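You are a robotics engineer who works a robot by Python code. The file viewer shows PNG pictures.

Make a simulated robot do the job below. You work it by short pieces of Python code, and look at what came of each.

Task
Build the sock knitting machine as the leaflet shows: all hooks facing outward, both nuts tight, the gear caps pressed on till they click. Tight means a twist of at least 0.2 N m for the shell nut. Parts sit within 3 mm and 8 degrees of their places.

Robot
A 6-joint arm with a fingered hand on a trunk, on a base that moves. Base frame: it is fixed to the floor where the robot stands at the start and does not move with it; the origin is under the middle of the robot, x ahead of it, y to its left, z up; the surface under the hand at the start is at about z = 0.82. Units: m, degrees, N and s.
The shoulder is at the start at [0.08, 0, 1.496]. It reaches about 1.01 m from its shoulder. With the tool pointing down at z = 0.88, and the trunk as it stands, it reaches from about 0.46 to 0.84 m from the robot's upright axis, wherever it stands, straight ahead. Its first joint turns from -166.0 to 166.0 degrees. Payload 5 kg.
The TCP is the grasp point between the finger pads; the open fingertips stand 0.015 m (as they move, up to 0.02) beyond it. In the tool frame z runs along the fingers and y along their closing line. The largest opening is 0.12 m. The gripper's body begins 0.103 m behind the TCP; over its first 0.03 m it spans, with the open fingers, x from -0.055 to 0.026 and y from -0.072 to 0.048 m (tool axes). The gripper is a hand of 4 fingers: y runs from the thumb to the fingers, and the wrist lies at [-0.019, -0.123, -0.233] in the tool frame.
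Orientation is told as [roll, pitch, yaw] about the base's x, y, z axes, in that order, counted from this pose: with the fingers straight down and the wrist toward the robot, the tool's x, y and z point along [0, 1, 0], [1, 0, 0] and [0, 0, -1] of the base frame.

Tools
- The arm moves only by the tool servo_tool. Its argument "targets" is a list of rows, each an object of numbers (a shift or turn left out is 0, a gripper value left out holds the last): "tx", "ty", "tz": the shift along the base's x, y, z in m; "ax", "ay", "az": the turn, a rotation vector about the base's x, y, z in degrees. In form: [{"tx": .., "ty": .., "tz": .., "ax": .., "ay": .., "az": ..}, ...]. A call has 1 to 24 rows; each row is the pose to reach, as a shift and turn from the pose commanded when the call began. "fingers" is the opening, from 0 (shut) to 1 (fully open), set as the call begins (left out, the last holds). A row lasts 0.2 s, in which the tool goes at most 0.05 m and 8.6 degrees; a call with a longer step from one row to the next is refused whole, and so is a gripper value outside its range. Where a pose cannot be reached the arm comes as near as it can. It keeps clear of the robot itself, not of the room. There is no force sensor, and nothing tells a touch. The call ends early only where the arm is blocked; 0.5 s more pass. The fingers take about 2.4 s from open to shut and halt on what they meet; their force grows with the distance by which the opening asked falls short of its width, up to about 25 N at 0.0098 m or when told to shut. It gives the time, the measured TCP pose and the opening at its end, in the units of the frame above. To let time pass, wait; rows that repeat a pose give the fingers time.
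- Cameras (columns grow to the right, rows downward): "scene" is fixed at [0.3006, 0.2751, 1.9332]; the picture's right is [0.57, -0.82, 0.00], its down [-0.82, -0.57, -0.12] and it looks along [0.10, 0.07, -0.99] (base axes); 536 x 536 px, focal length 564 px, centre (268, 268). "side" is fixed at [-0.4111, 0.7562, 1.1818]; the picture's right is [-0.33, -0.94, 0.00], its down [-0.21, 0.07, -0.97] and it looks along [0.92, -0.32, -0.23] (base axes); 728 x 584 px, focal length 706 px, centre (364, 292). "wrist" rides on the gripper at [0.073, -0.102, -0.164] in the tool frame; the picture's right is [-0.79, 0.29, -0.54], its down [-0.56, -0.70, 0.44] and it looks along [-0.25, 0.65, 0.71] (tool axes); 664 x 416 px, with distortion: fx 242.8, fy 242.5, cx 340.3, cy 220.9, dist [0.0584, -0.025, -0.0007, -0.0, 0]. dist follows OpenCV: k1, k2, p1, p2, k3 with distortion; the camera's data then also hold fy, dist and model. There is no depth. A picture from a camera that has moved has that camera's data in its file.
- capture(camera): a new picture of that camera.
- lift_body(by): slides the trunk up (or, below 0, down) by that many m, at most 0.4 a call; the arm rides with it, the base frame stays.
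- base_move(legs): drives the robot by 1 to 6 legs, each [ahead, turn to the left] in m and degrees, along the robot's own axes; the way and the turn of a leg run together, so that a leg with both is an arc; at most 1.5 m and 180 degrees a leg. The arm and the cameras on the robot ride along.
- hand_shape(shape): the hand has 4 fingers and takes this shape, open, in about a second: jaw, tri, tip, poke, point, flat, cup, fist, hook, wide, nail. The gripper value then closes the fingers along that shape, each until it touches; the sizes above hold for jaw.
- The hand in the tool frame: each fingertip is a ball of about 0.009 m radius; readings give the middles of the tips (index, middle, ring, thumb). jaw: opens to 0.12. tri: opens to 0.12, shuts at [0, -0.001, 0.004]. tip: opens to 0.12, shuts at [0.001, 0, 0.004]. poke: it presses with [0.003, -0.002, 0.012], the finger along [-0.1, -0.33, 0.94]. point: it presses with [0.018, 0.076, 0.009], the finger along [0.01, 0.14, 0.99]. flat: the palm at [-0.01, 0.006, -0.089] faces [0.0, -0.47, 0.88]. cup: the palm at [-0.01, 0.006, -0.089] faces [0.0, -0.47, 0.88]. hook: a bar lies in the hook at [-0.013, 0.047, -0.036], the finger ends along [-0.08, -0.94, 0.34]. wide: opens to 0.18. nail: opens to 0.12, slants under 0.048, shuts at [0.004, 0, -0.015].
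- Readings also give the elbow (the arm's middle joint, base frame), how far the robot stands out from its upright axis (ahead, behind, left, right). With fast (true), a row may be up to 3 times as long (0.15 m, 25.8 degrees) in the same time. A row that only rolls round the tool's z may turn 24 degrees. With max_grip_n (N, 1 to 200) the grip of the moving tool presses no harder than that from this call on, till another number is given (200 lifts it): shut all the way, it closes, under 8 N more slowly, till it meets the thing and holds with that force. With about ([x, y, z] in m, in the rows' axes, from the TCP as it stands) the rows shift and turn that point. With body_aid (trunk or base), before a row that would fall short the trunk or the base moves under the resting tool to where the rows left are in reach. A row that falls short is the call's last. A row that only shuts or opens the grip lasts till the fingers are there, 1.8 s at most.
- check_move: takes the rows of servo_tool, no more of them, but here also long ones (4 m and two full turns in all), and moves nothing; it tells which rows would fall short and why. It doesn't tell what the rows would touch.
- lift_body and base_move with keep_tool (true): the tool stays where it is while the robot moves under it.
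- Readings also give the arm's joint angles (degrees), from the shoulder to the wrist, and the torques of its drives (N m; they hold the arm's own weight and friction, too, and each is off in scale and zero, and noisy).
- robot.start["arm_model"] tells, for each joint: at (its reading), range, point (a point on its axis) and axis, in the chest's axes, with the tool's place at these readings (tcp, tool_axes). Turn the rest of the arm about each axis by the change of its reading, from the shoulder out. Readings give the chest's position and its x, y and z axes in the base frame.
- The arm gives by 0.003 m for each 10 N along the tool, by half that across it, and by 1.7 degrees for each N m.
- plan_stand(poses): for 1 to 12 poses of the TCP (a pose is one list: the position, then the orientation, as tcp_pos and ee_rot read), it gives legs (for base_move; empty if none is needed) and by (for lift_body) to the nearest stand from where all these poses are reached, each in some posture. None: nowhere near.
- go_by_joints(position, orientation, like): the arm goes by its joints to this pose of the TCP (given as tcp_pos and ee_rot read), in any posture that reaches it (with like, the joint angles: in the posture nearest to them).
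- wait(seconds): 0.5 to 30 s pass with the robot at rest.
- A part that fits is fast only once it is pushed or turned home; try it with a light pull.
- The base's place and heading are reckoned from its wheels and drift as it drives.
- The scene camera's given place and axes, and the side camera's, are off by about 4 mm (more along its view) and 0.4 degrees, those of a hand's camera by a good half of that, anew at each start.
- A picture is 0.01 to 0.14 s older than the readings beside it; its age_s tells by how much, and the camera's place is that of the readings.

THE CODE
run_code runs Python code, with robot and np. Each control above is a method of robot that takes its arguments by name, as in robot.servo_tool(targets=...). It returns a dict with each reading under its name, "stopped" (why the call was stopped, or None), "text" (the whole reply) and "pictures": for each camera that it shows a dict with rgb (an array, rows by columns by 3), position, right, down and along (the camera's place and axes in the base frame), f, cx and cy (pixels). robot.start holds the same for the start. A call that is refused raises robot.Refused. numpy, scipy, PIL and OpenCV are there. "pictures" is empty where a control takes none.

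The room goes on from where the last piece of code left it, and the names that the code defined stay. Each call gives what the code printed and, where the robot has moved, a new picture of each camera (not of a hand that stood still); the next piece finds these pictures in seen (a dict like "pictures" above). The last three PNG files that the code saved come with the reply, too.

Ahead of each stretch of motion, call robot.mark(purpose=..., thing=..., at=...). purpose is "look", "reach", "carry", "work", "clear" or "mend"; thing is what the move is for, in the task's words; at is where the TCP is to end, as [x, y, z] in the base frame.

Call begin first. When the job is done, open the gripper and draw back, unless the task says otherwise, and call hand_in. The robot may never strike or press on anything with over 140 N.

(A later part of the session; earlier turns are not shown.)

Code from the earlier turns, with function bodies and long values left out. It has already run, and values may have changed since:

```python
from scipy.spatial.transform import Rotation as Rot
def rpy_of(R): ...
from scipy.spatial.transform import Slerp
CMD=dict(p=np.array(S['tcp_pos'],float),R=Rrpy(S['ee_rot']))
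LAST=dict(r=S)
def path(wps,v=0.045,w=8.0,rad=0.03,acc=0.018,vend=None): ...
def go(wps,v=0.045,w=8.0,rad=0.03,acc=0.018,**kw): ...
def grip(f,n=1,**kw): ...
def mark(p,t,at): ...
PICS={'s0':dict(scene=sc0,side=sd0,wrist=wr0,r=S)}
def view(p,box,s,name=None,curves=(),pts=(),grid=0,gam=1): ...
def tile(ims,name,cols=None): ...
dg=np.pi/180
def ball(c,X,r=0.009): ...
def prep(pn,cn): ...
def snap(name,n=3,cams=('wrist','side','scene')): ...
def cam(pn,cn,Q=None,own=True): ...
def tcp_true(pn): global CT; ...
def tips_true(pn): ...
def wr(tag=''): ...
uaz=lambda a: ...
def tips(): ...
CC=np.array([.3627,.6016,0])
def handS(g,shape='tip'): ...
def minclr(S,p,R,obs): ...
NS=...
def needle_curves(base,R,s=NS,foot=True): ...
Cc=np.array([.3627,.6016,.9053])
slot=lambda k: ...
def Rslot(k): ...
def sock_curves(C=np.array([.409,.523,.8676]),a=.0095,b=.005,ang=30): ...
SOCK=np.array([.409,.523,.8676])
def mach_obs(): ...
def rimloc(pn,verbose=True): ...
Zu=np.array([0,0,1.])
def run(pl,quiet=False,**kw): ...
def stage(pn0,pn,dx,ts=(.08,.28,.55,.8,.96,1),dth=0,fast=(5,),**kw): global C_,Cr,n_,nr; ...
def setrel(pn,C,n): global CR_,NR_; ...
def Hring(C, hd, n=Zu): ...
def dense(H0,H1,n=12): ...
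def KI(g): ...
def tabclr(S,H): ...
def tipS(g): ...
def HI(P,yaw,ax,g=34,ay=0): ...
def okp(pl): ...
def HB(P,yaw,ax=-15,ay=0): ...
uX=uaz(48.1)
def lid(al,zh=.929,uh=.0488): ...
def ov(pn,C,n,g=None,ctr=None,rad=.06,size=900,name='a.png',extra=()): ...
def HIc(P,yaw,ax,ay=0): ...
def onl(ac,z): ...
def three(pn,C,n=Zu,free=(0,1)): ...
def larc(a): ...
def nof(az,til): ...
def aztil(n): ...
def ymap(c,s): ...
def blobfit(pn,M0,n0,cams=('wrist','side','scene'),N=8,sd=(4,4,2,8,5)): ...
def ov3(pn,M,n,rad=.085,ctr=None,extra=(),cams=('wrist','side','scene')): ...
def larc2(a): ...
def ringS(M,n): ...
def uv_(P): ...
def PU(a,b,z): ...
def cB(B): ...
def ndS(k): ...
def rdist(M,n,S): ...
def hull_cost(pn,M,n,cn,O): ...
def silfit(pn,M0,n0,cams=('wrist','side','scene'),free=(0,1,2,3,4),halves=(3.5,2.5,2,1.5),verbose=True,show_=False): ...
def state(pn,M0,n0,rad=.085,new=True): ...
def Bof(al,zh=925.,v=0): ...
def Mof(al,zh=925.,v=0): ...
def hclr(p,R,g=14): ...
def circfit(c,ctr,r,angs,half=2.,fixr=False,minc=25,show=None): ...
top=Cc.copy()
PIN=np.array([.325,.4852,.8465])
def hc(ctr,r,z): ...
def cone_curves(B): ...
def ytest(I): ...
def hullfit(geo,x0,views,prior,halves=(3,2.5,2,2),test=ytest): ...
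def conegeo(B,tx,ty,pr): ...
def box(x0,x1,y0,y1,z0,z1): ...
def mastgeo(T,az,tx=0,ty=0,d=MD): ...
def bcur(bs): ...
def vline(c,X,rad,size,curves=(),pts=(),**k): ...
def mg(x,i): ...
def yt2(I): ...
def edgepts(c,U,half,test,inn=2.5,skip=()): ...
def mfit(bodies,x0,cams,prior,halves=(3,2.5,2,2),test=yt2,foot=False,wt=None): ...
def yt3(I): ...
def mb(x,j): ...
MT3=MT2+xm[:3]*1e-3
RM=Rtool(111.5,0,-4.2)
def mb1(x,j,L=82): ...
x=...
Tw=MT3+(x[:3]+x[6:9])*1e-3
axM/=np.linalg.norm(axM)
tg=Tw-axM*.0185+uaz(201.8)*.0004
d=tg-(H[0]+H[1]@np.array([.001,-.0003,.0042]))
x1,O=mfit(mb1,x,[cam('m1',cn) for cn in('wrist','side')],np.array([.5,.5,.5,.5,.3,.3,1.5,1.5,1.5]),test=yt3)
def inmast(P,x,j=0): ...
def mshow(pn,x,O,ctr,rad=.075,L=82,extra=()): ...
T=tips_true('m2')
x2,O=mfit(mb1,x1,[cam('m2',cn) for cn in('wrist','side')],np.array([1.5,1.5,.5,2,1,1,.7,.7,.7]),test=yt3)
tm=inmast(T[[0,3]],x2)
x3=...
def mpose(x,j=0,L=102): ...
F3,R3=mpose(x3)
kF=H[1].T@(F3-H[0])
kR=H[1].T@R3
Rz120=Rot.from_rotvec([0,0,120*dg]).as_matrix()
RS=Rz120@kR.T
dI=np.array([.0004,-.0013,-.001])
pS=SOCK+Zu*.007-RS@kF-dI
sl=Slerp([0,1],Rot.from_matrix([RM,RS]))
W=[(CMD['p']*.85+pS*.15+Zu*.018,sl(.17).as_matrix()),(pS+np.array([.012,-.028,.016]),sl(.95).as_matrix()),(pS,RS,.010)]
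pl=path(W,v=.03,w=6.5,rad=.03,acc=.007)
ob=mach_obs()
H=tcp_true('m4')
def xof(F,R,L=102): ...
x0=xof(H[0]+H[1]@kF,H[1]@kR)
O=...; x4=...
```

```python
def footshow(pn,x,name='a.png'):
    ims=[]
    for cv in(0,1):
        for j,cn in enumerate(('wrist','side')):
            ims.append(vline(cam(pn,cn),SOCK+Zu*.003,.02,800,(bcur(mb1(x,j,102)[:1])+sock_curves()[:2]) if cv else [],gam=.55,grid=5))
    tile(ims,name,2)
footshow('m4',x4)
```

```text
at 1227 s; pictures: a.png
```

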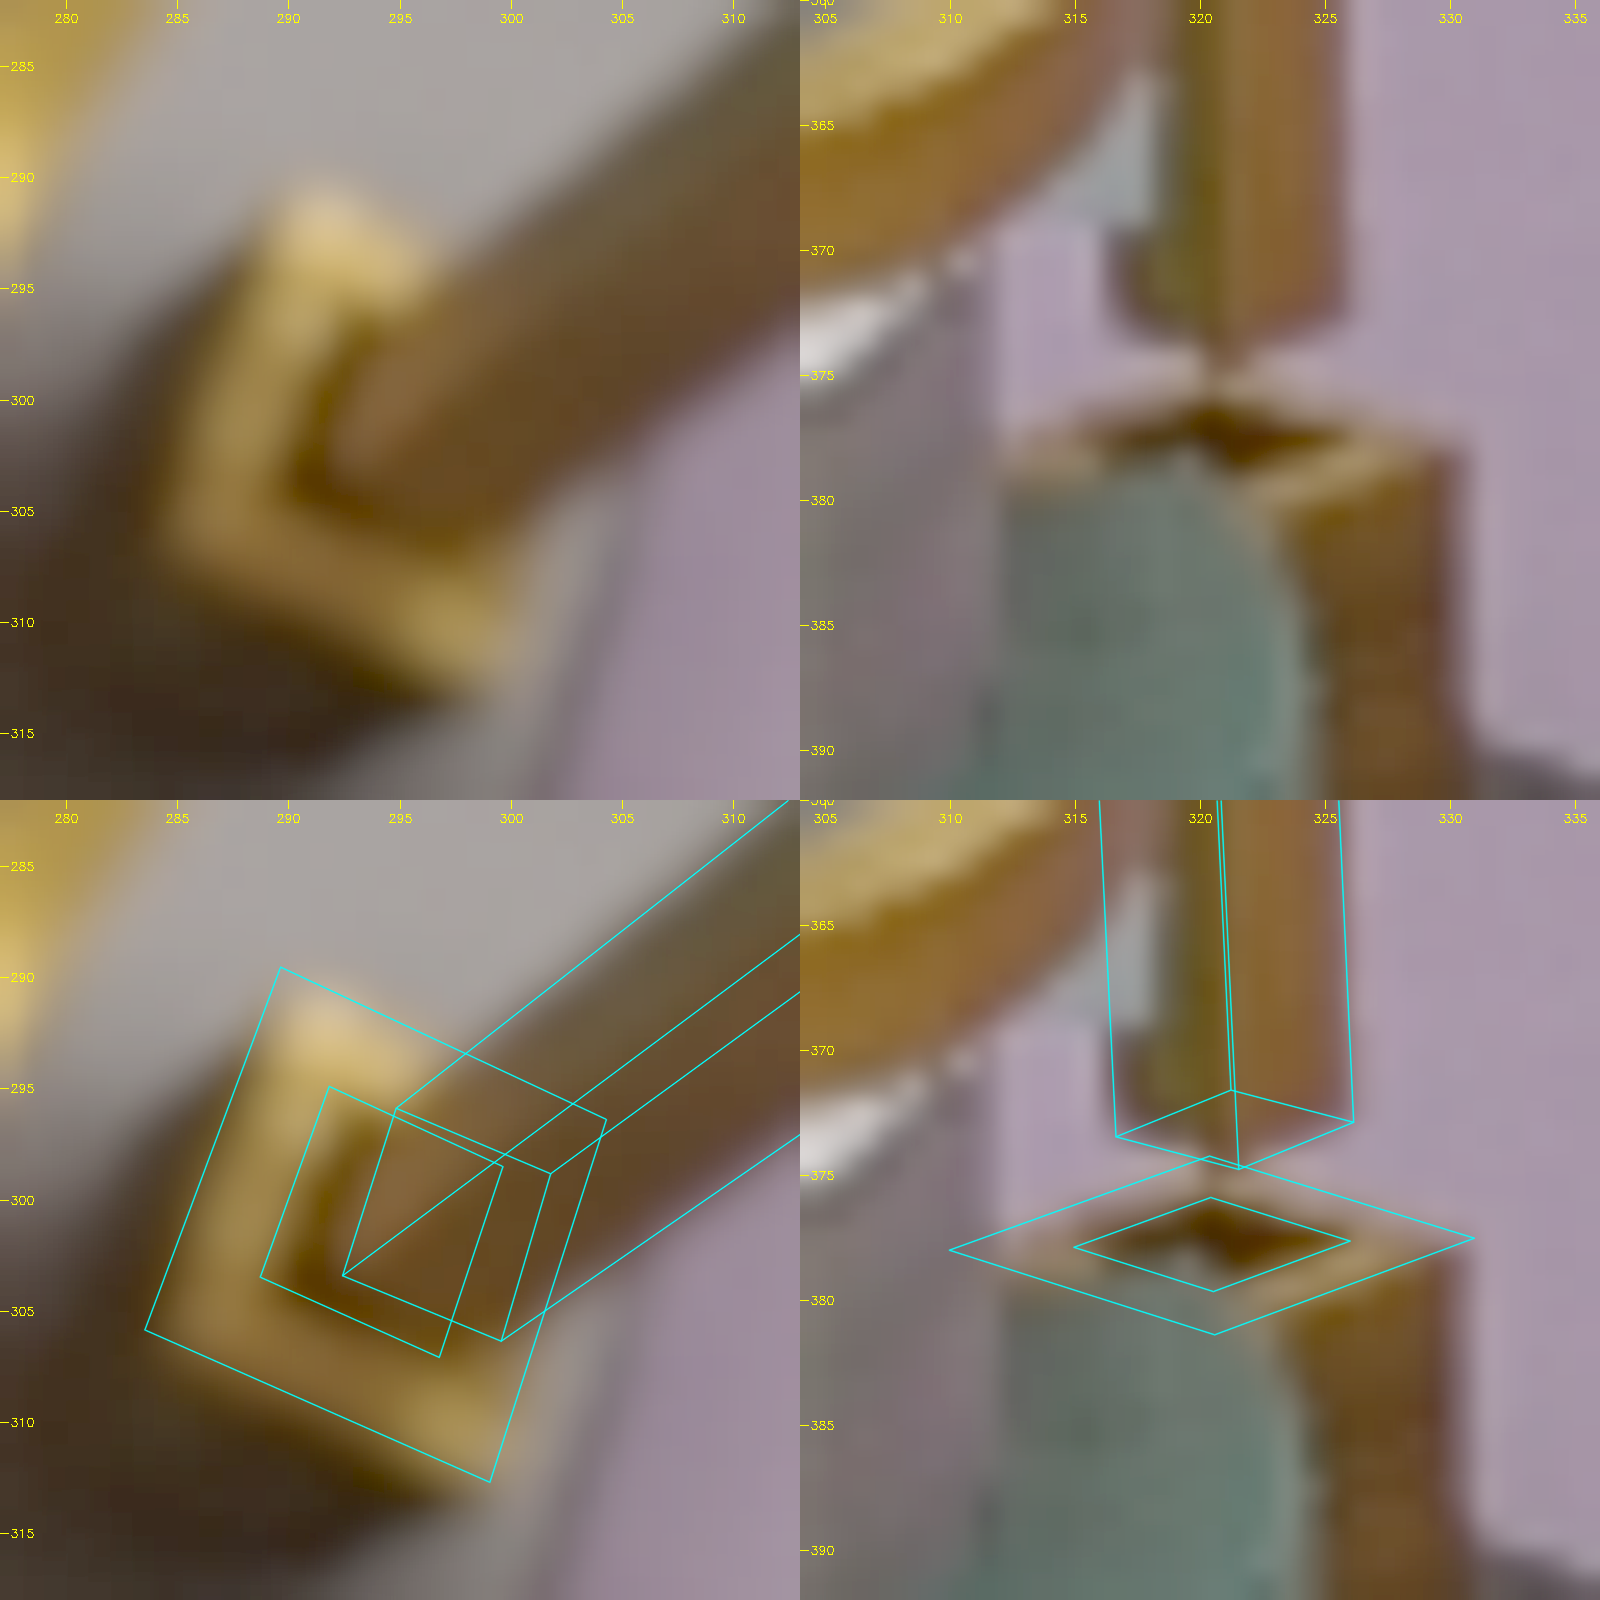

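```python
go([(CMD['p']+np.array([.0007,.0008,-.0042]),RS)],v=.002,acc=.002,quiet=True)
snap('m5',4);rimloc('m5')
x0=x4.copy();x0[:3]+=[.7,.8,-4.2]
x5,O=mfit(lambda x,j:mb1(x,j,102),x0,[cam('m5',cn) for cn in('wrist','side')],np.array([2,2,1,2,2,2,.5,.5,.5]),test=yt3,foot=True)
print('foot-sock',np.round((mpose(x5)[0]-SOCK)*1e3,1),np.round((mpose(x5,1)[0]-SOCK)*1e3,1),'moved',np.round((np.array(LAST['r']['tcp_pos'])-PICS['m4']['r']['tcp_pos'])*1e3,1));footshow('m5',x5)
```

```text
rim 80 [-0.16  0.65 -0.93] 0.12 true-cmd [ 1.1 -1.1 -2.3]
[(0, 0, 53), (0, 1, 66), (1, 0, 84), (1, 1, 28)] med 0.17 
 [-124.05, 308.59, 35.6, 120.96, 1.77, 1.61, 0.07, -0.79, 0.1] 
 sd [0.67, 0.23, 0.3, 0.59, 0.61, 0.15, 0.46, 0.21, 0.42]
foot-sock [-1.1 -1.6  1.6] [-1.2 -0.8  1.5] moved [ 1.9  1.3 -6.2]
at 1228 s; pictures: scene, wrist, side, a.png
```

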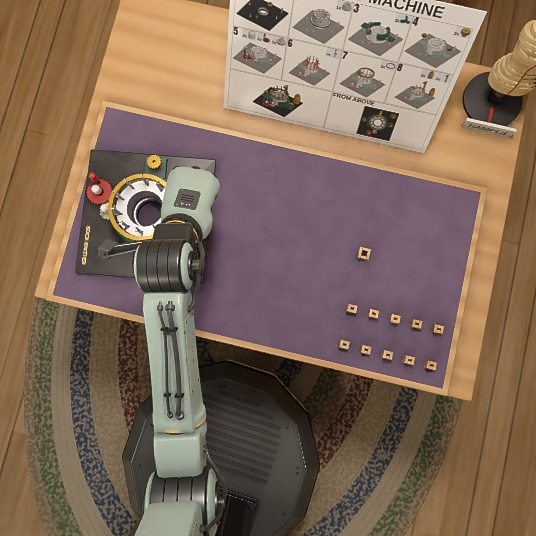

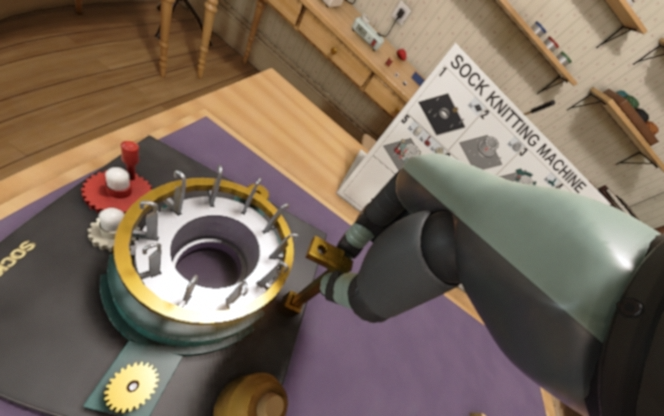

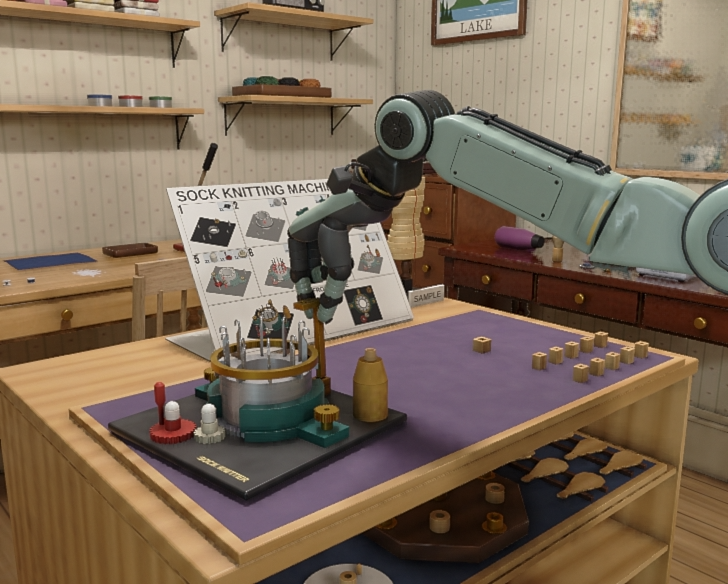

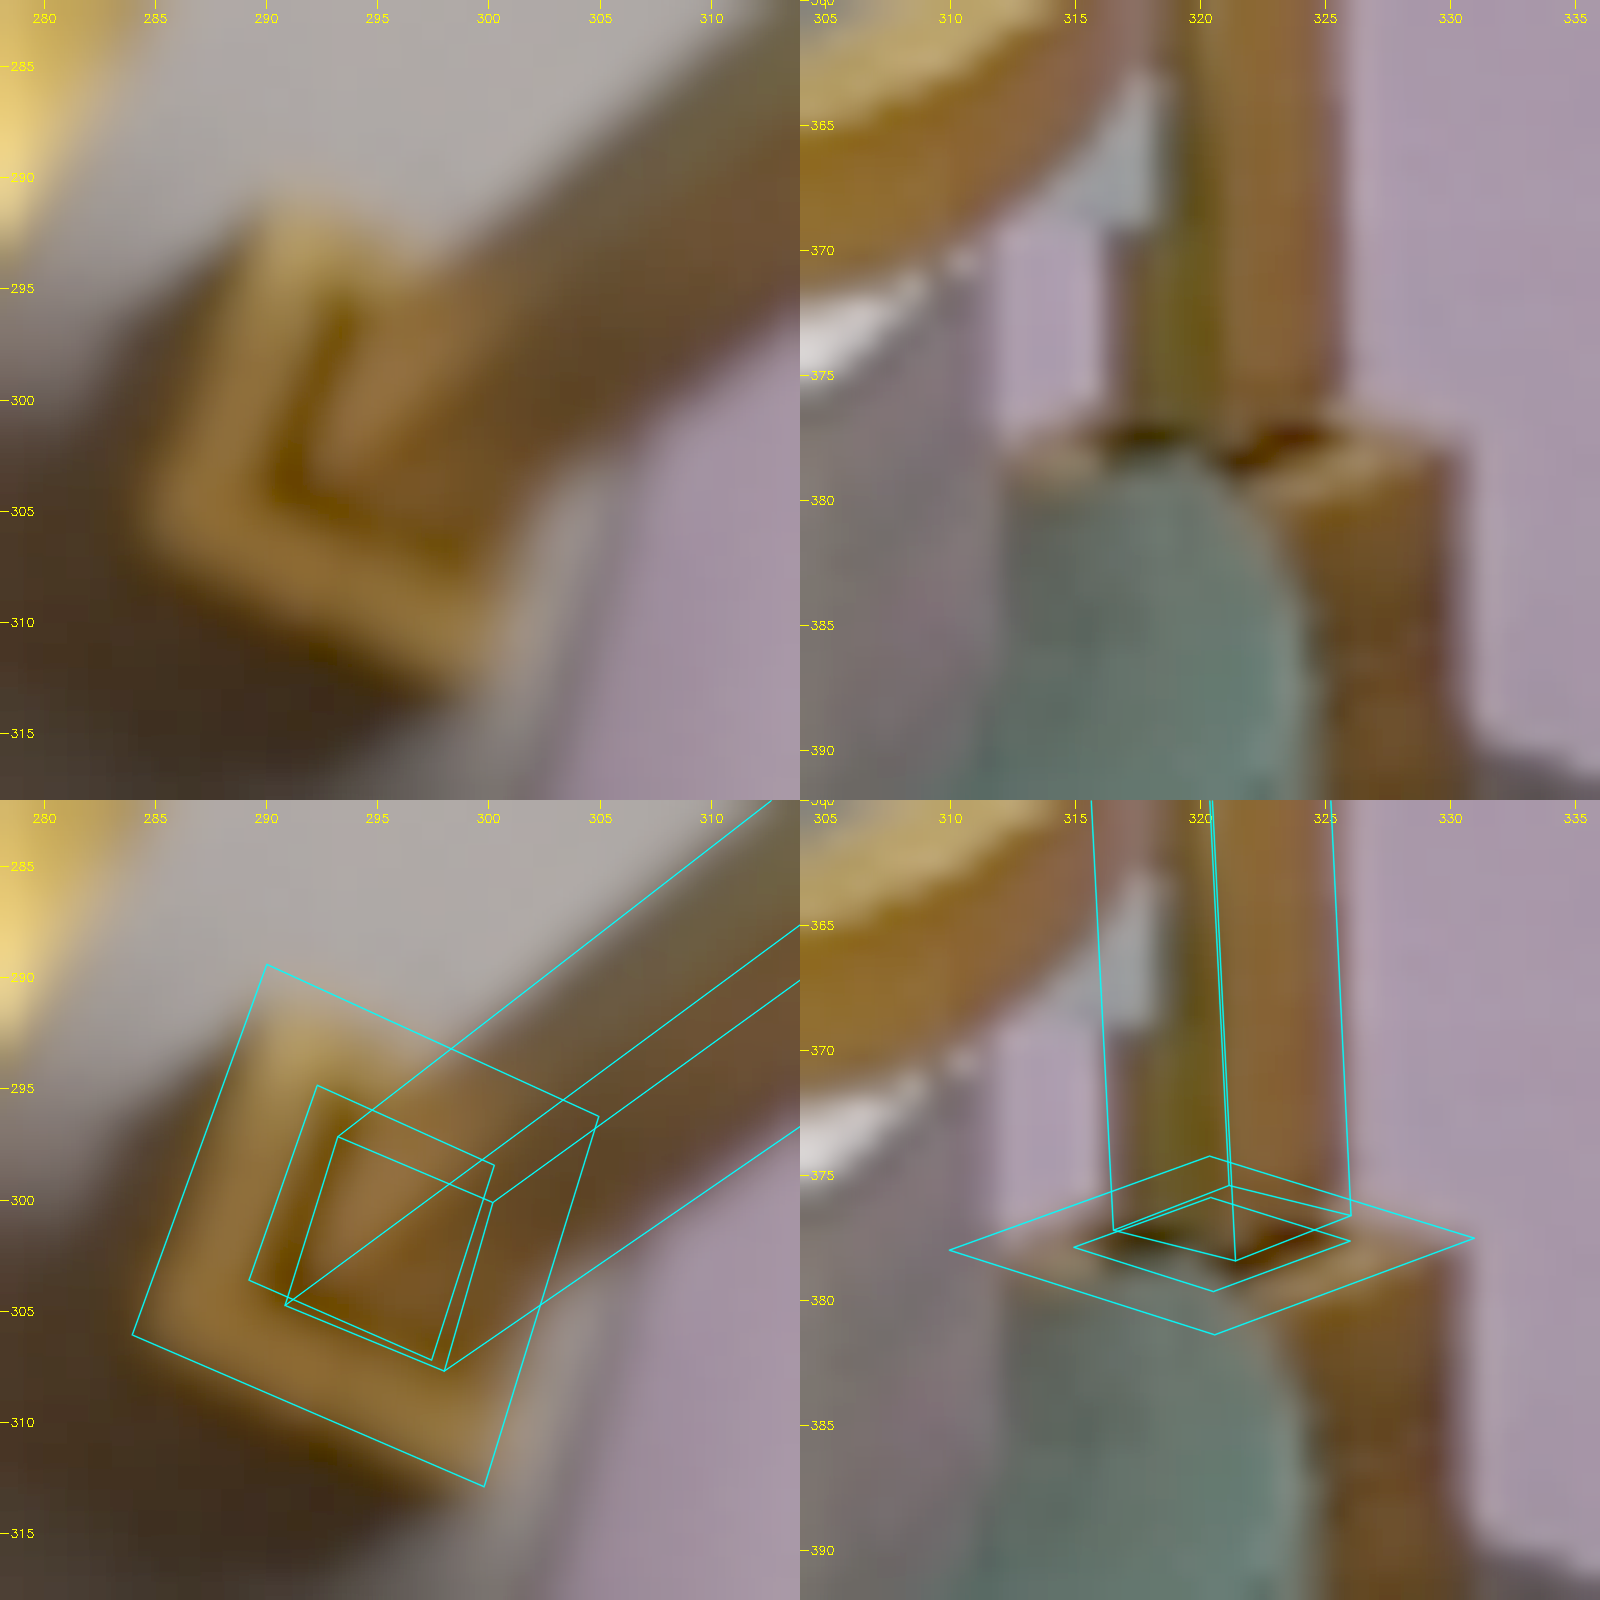

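```python
go([(CMD['p']+np.array([0,.0002,-.006]),RS)],v=.002,acc=.002,quiet=True);wr()
snap('m6',4);rimloc('m6')
x0=x5.copy();x0[:3]+=[0,.2,-6]
x6,O=mfit(lambda x,j:mb1(x,j,92),x0,[cam('m6',cn) for cn in('wrist','side')],np.array([2,2,3,2,2,2,.5,.5,.5]),test=yt3,halves=(4,3,2.5,2,2))
print('foot-sock',np.round((mpose(x6)[0]-SOCK)*1e3,1),inmast(tips_true('m6')[[0,3]],x6));footshow('m6',x6)
```

```text
t 1229.4 yaw 25 F [ 0.5 -0.6 -2.2] Tz -0.14 w 0.0086 [[2.7, 12.3, 4.8], [-0.1, -11.9, 3.4]] err [-0.8  0.3  1.7]
rim 77 [-0.66  0.62 -0.39] 0.1 true-cmd [-0.2 -1.2 -1.9]
[(0, 0, 45), (0, 1, 68), (1, 0, 67), (1, 1, 28)] med 0.18 
 [-125.39, 308.43, 30.03, 121.03, 1.59, 0.94, 0.03, -0.77, -0.01] 
 sd [0.69, 0.23, 0.35, 0.59, 0.76, 0.17, 0.46, 0.22, 0.43]
foot-sock [-2.1 -0.5 -4.2] [[  1.6 -11.  -17.9]
 [  1.4  13.4 -18.7]]
at 1229 s; pictures: scene, wrist, side, a.png
```

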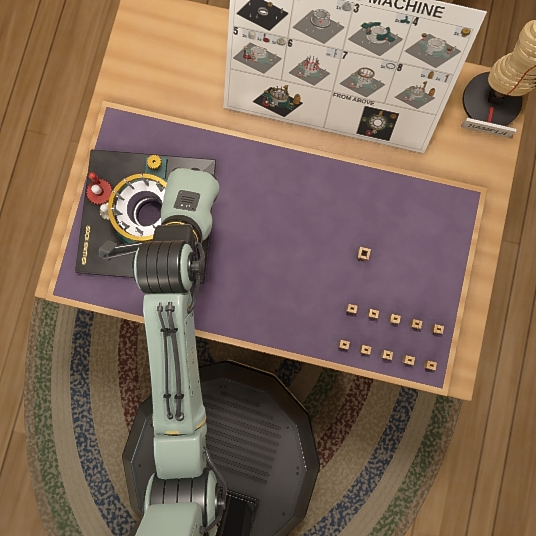

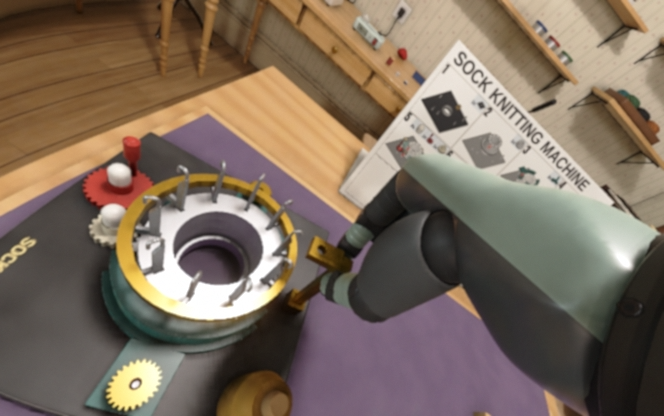

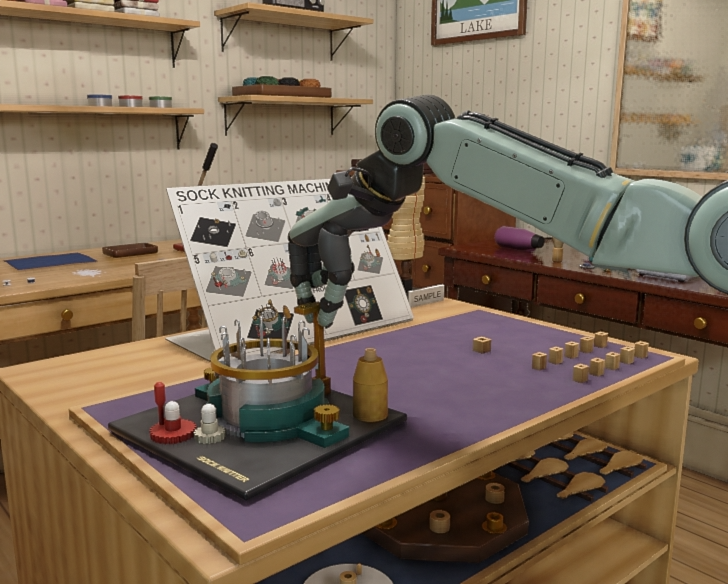

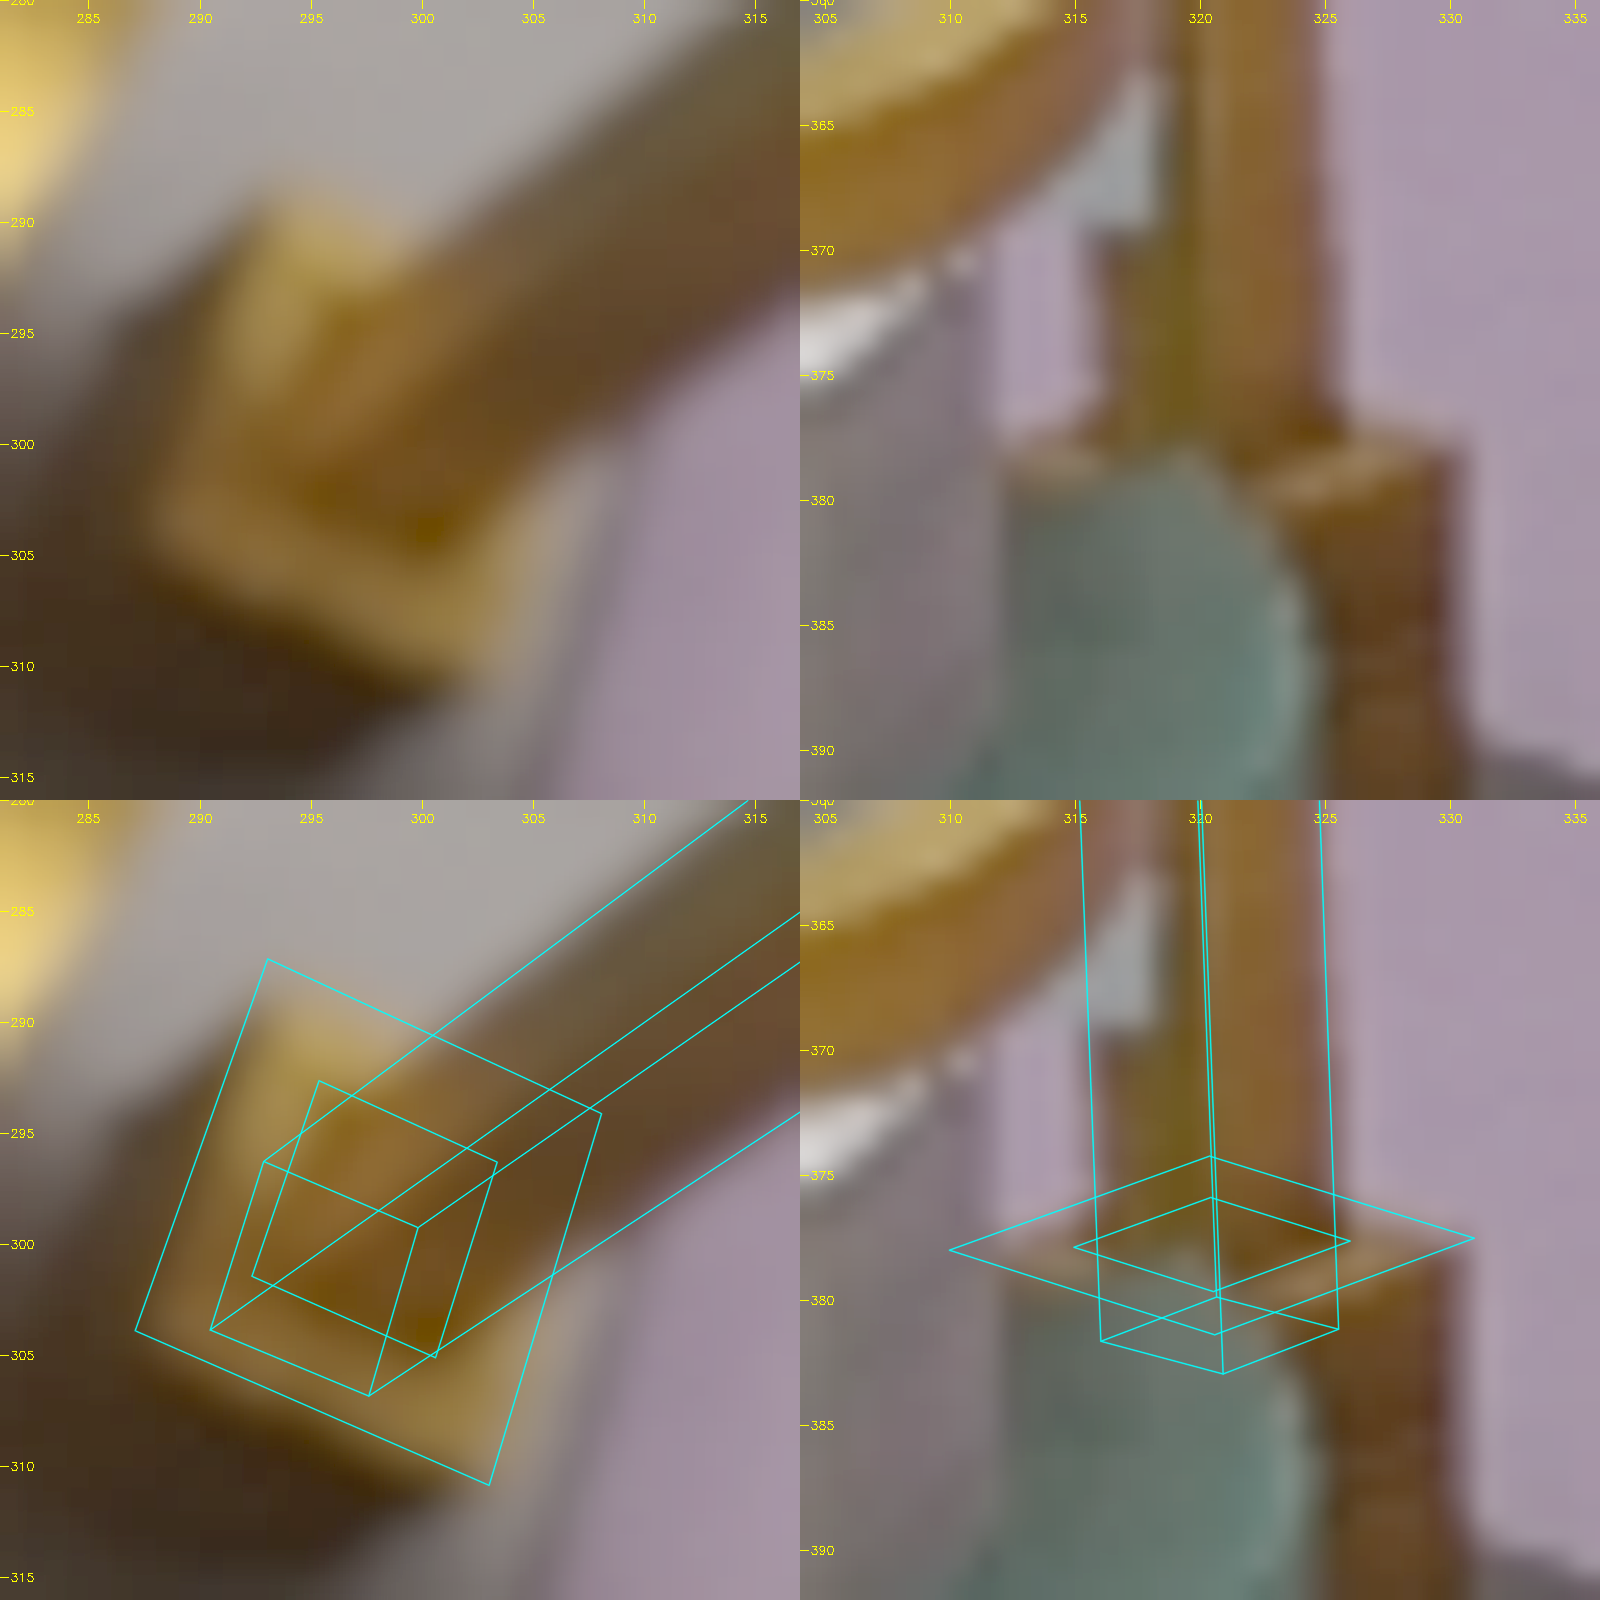

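```python
go([(CMD['p']+np.array([0,-.0004,-.0185]),RS)],v=.004,acc=.002,quiet=True);wr()
snap('m7',4);rimloc('m7')
x0=x6.copy();x0[:3]+=[0,-.4,-17.5]
x7,O=mfit(lambda x,j:mb1(x,j,76),x0,[cam('m7',cn) for cn in('wrist','side')],np.array([2,2,3,2,2,2,.5,.5,.5]),test=yt3,halves=(4,3,2.5,2,2))
print('foot-sock',np.round((mpose(x7)[0]-SOCK)*1e3,1),inmast(tips_true('m7')[[0,3]],x7));mshow('m7',x7,O,SOCK+Zu*.04,.07,102,extra=sock_curves())
```

```text
t 1230.7 yaw 25 F [-0.3  0.3  1. ] Tz -0.18 w 0.0087 [[2.7, 12.3, 4.8], [-0.1, -11.9, 3.4]] err [-0.2  1.2  1.1]
rim 84 [0.83 0.27 0.14] 0.11 true-cmd [ 0.2 -0.7 -1.1]
[(0, 0, 34), (0, 1, 66), (1, 0, 44), (1, 1, 18)] med 0.19 
 [-124.8, 308.89, 12.14, 121.3, 2.04, 1.41, 0.12, -0.63, 0.0] 
 sd [0.71, 0.27, 0.35, 0.67, 0.87, 0.2, 0.46, 0.24, 0.42]
foot-sock [ -2.3  -0.7 -22. ] [[  1.3 -10.7 -17.6]
 [  1.2  13.6 -18.7]]
at 1231 s; pictures: scene, wrist, side, a.png
```

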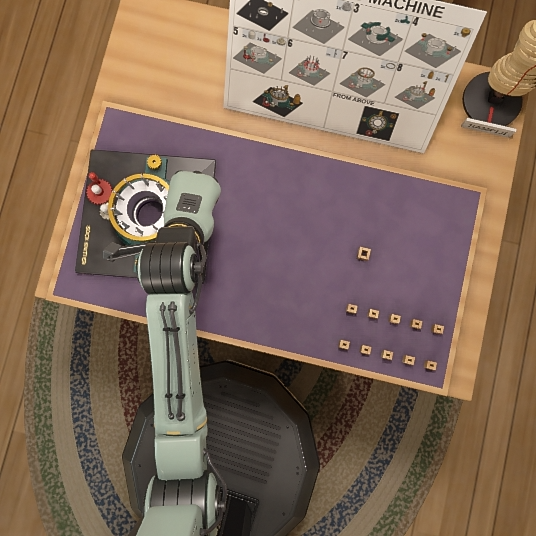

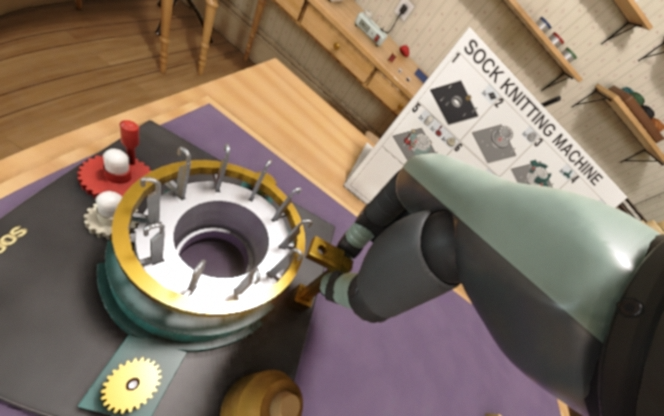

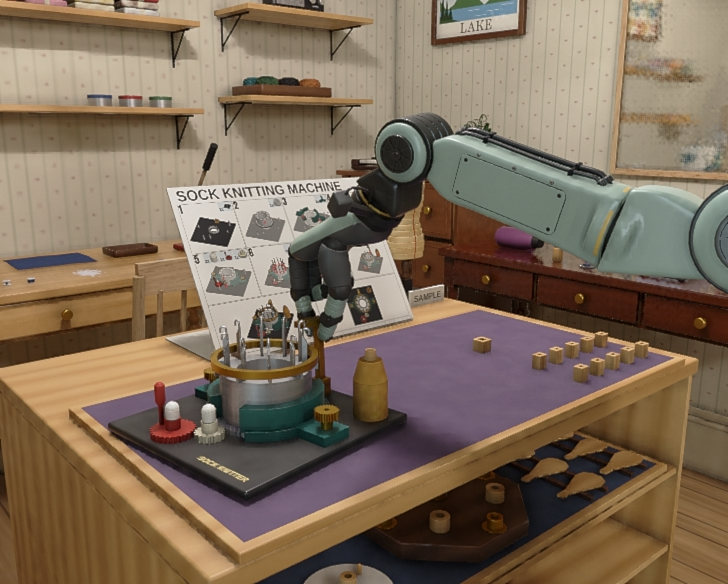

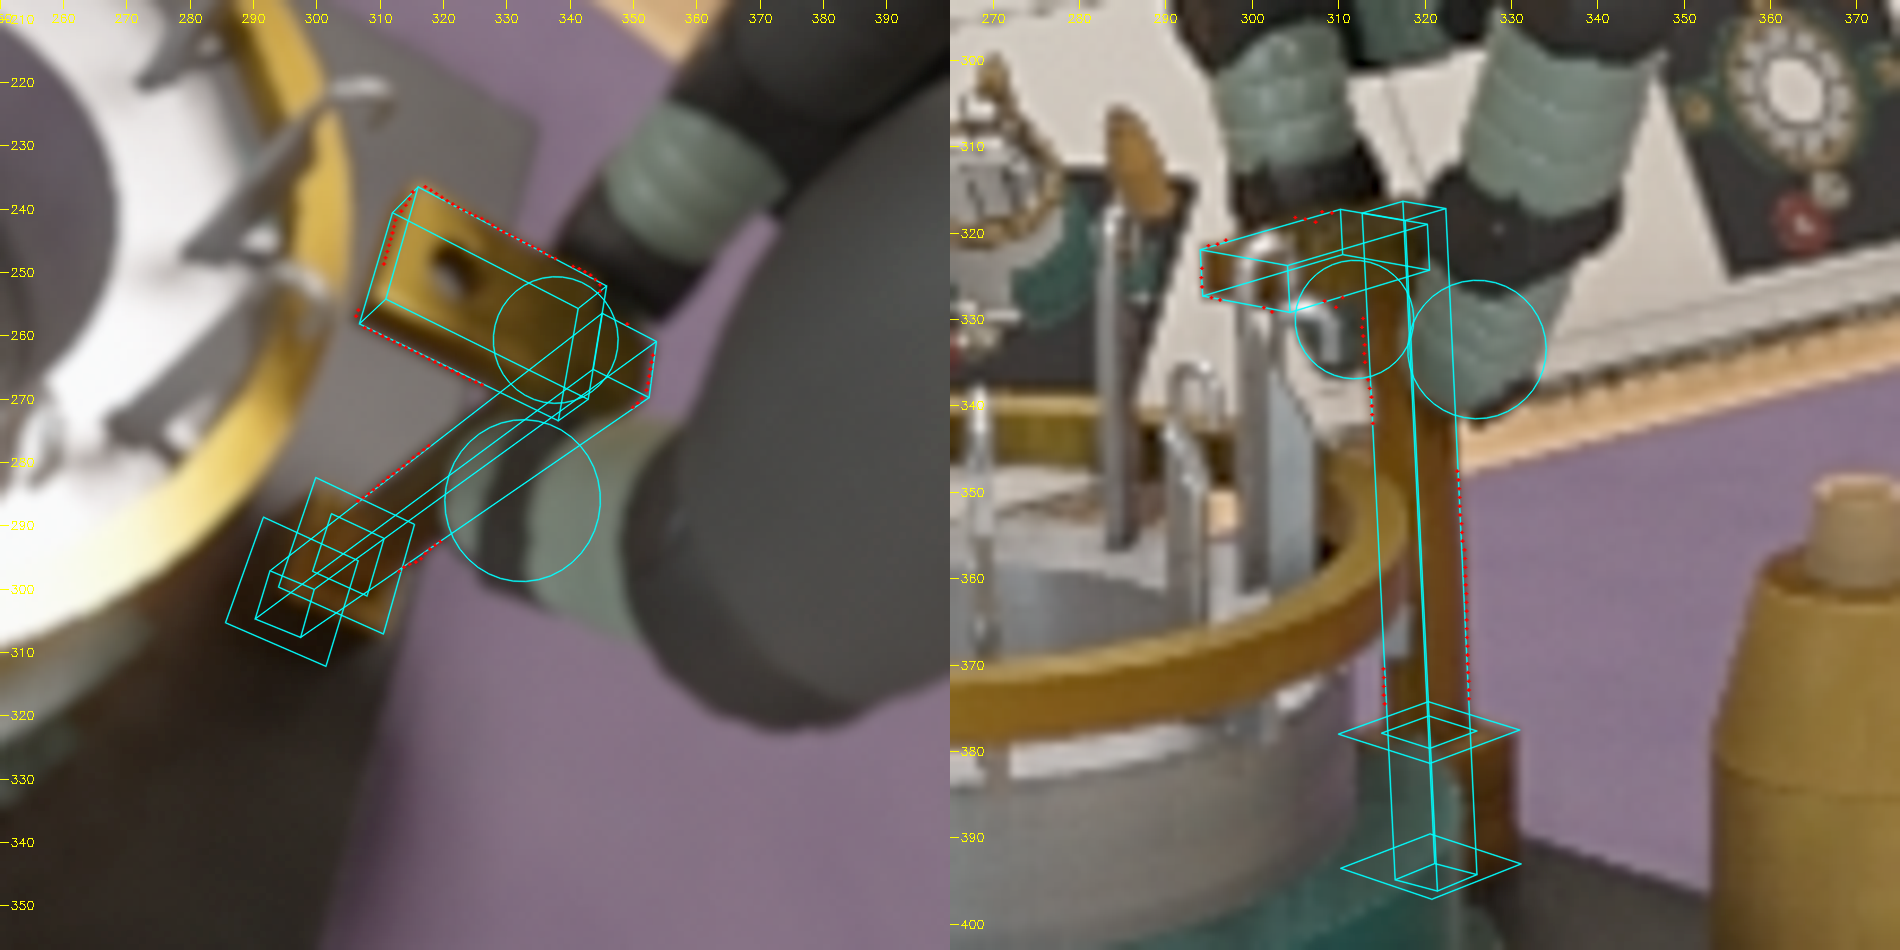

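```python
p7=CMD['p'].copy();pe=p7+np.array([-.035,-.10,.115])
mark('clear','mast',pe)
grip(.22,1,quiet=True);tips()
W=[(p7+Zu*.04,RS,.009),(pe,RS)]
pl=path(W,v=.03,rad=.012,acc=.005);print(len(pl),okp(pl))
run(pl)
snap('m8',4);rimloc('m8')
x8,O=mfit(lambda x,j:mb1(x,j,76),x7,[cam('m8',cn) for cn in('wrist','side','scene')],np.array([4,4,2,3,3,3,.7,.7,.7]),test=yt3,halves=(5,4,3,2.5,2,2))
print('foot-sock',np.round((mpose(x8,1)[0]-SOCK)*1e3,1))
tile([vline(cam('m8',cn),SOCK+Zu*.04,.065,660,bcur(mb1(x8,j,102))+sock_curves(),pts=[o[3][:,3:5] for o in O if o[0]==j],gam=.8,grid=10) for j,cn in enumerate(('wrist','side','scene'))],'a.png')
```

```text
t 1232.4 gap 44.7 w 0.027 [[1.3, 21.4, 5.2], [-0.5, -23.2, 2.6]]
13 ok
t 1235.4 tcp [0.3735, 0.4239, 1.0487] [1.4, -3.1, 24.8] err mm [ 0.7  0.  -0.9] deg [ 0.16 -0.39 -0.23] w 0.027 stop None
   q [-9.4, -4.5, 0.0, 133.4, -0.1, -88.7, 2.3] tq [-0.64, 9.73, 1.35, 9.82, 0.02, 1.26, 0.18] chest [-0.0797, 0.1855, 1.5]
rim 97 [-0.8   1.28  0.17] 0.25 true-cmd [ 0.4 -1.2 -2.1]
[(0, 0, 45), (0, 1, 40), (1, 0, 63), (1, 1, 17), (2, 0, 10), (2, 1, 18)] med 0.18 
 [-126.11, 308.5, 12.91, 119.53, -0.09, 1.68, 0.31, 0.31, 0.08] 
 sd [0.38, 0.19, 0.26, 0.89, 0.52, 0.23, 0.44, 0.3, 0.58]
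foot-sock [  0.1  -1.  -21.3]
at 1235 s; pictures: scene, wrist, side, a.png
```

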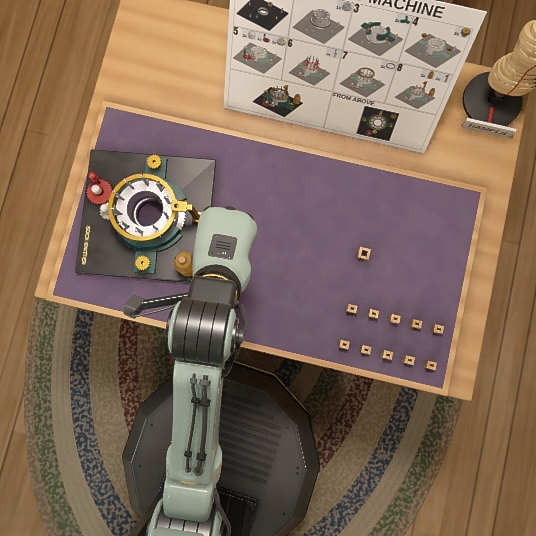

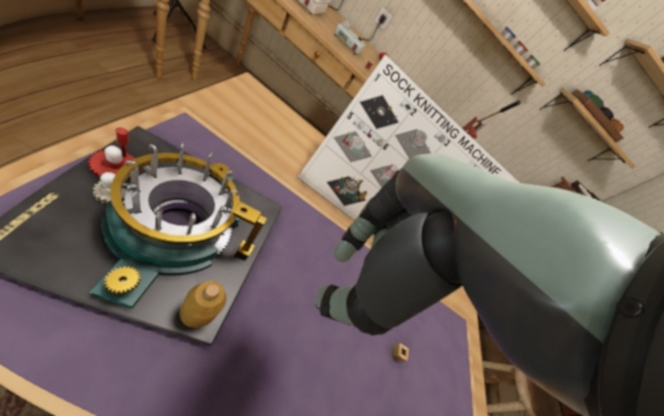

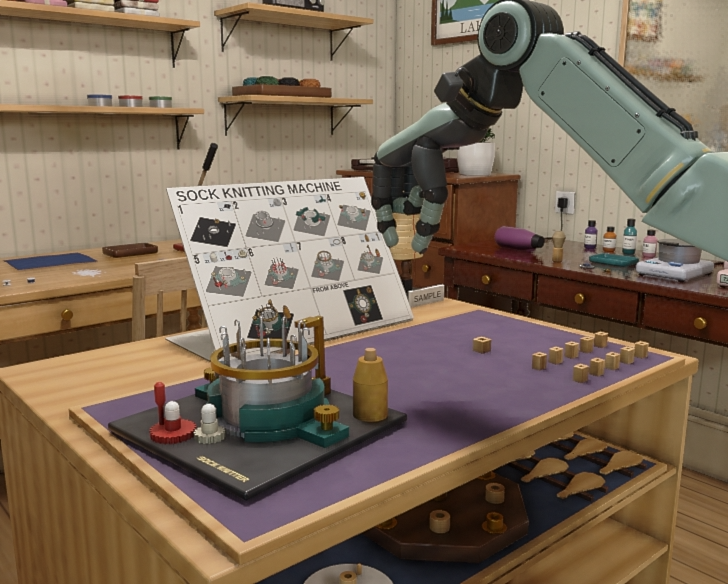

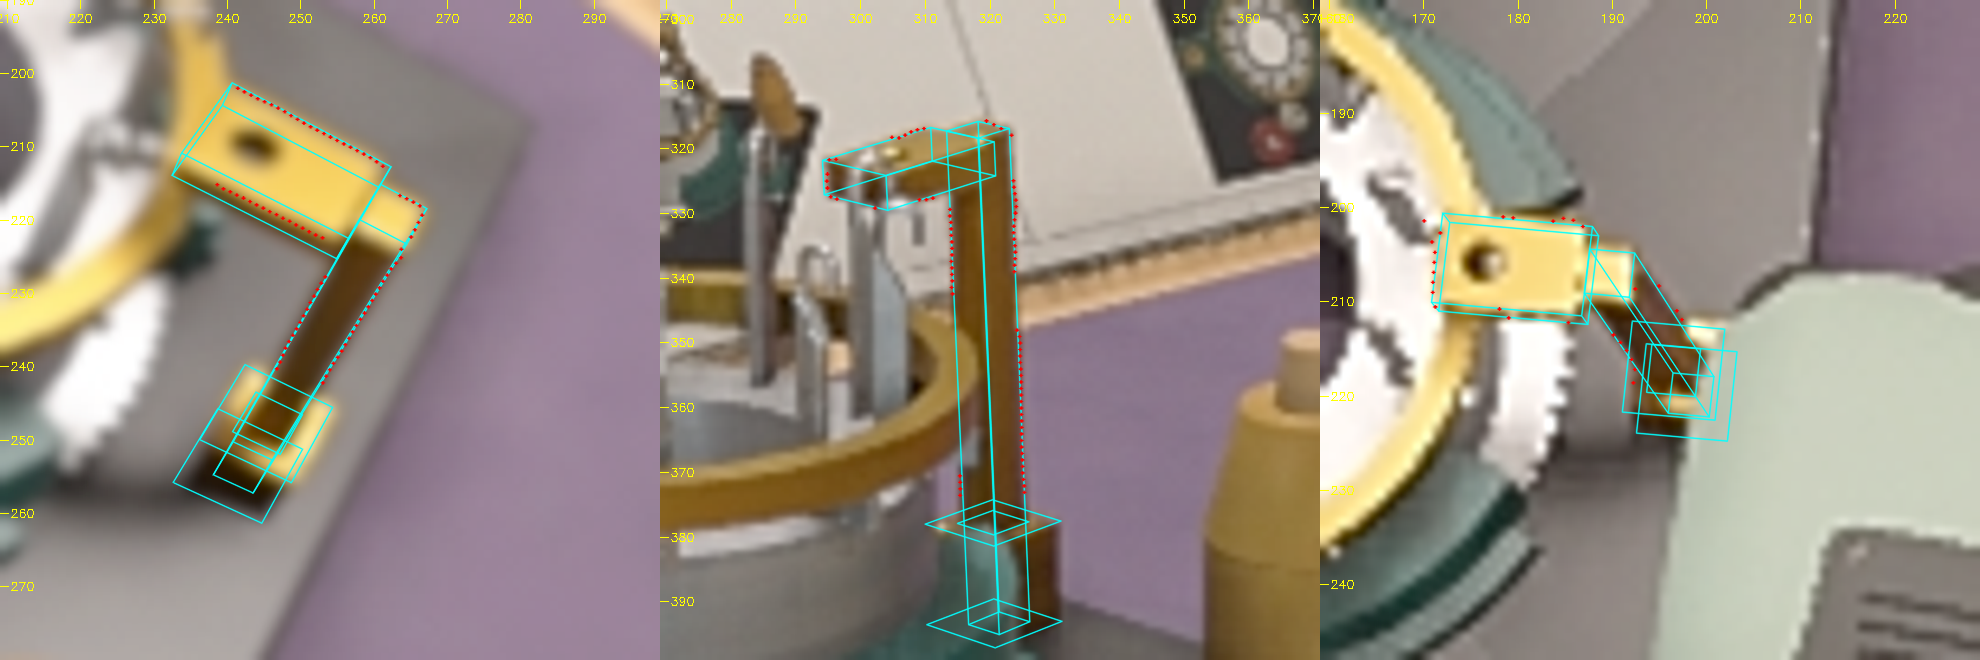

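```python
c=cam('m8','scene');circfit(c,Cc,.034,np.arange(0,360,3.));circfit(c,top,.0626,np.arange(0,360,2.))
c=cam('m8','wrist');circfit(c,Cc,.034,np.arange(0,360,3.),half=3,minc=15);circfit(c,top,.0626,np.arange(0,360,2.),half=3)
silfit('m8',PU(0,1.7,917.4),Zu+uX*1e-3)
nc=sum([needle_curves(slot(k)-[0,0,.0433],Rslot(k),{**NS,'zb':.0433})[2:] for k in range(10)],[])
tile([view(cam('m8','side'),(130,300,410,470),7,gam=.8,curves=nc)],'a.png')
tile([view(cam('m8','scene'),(70,135,225,290),6.3,gam=.8),view(cam('m8','wrist'),(70,115,290,335),4.45,gam=.8)],'b.png')
tile([view(cam('m8','scene'),(215,0,490,160),7,gam=.9)],'c.png')
```

```text
36 du dv dr [ 1.12 -0.16 -0.53] med 0.12
106 du dv dr [0.64 1.5  0.4 ] med 0.11
113 du dv dr [ 0.38  0.04 -0.31] med 0.09
155 du dv dr [0.42 1.23 0.16] med 0.25
('wrist', 'side', 'scene') {'wrist': 119, 'side': 115, 'scene': 95} med 0.23 b [-0.35  0.03 -0.09] M [  1.8   1.7 916.9] tilt -0.1 roll -0.1
at 1235 s; pictures: a.png, b.png, c.png
```

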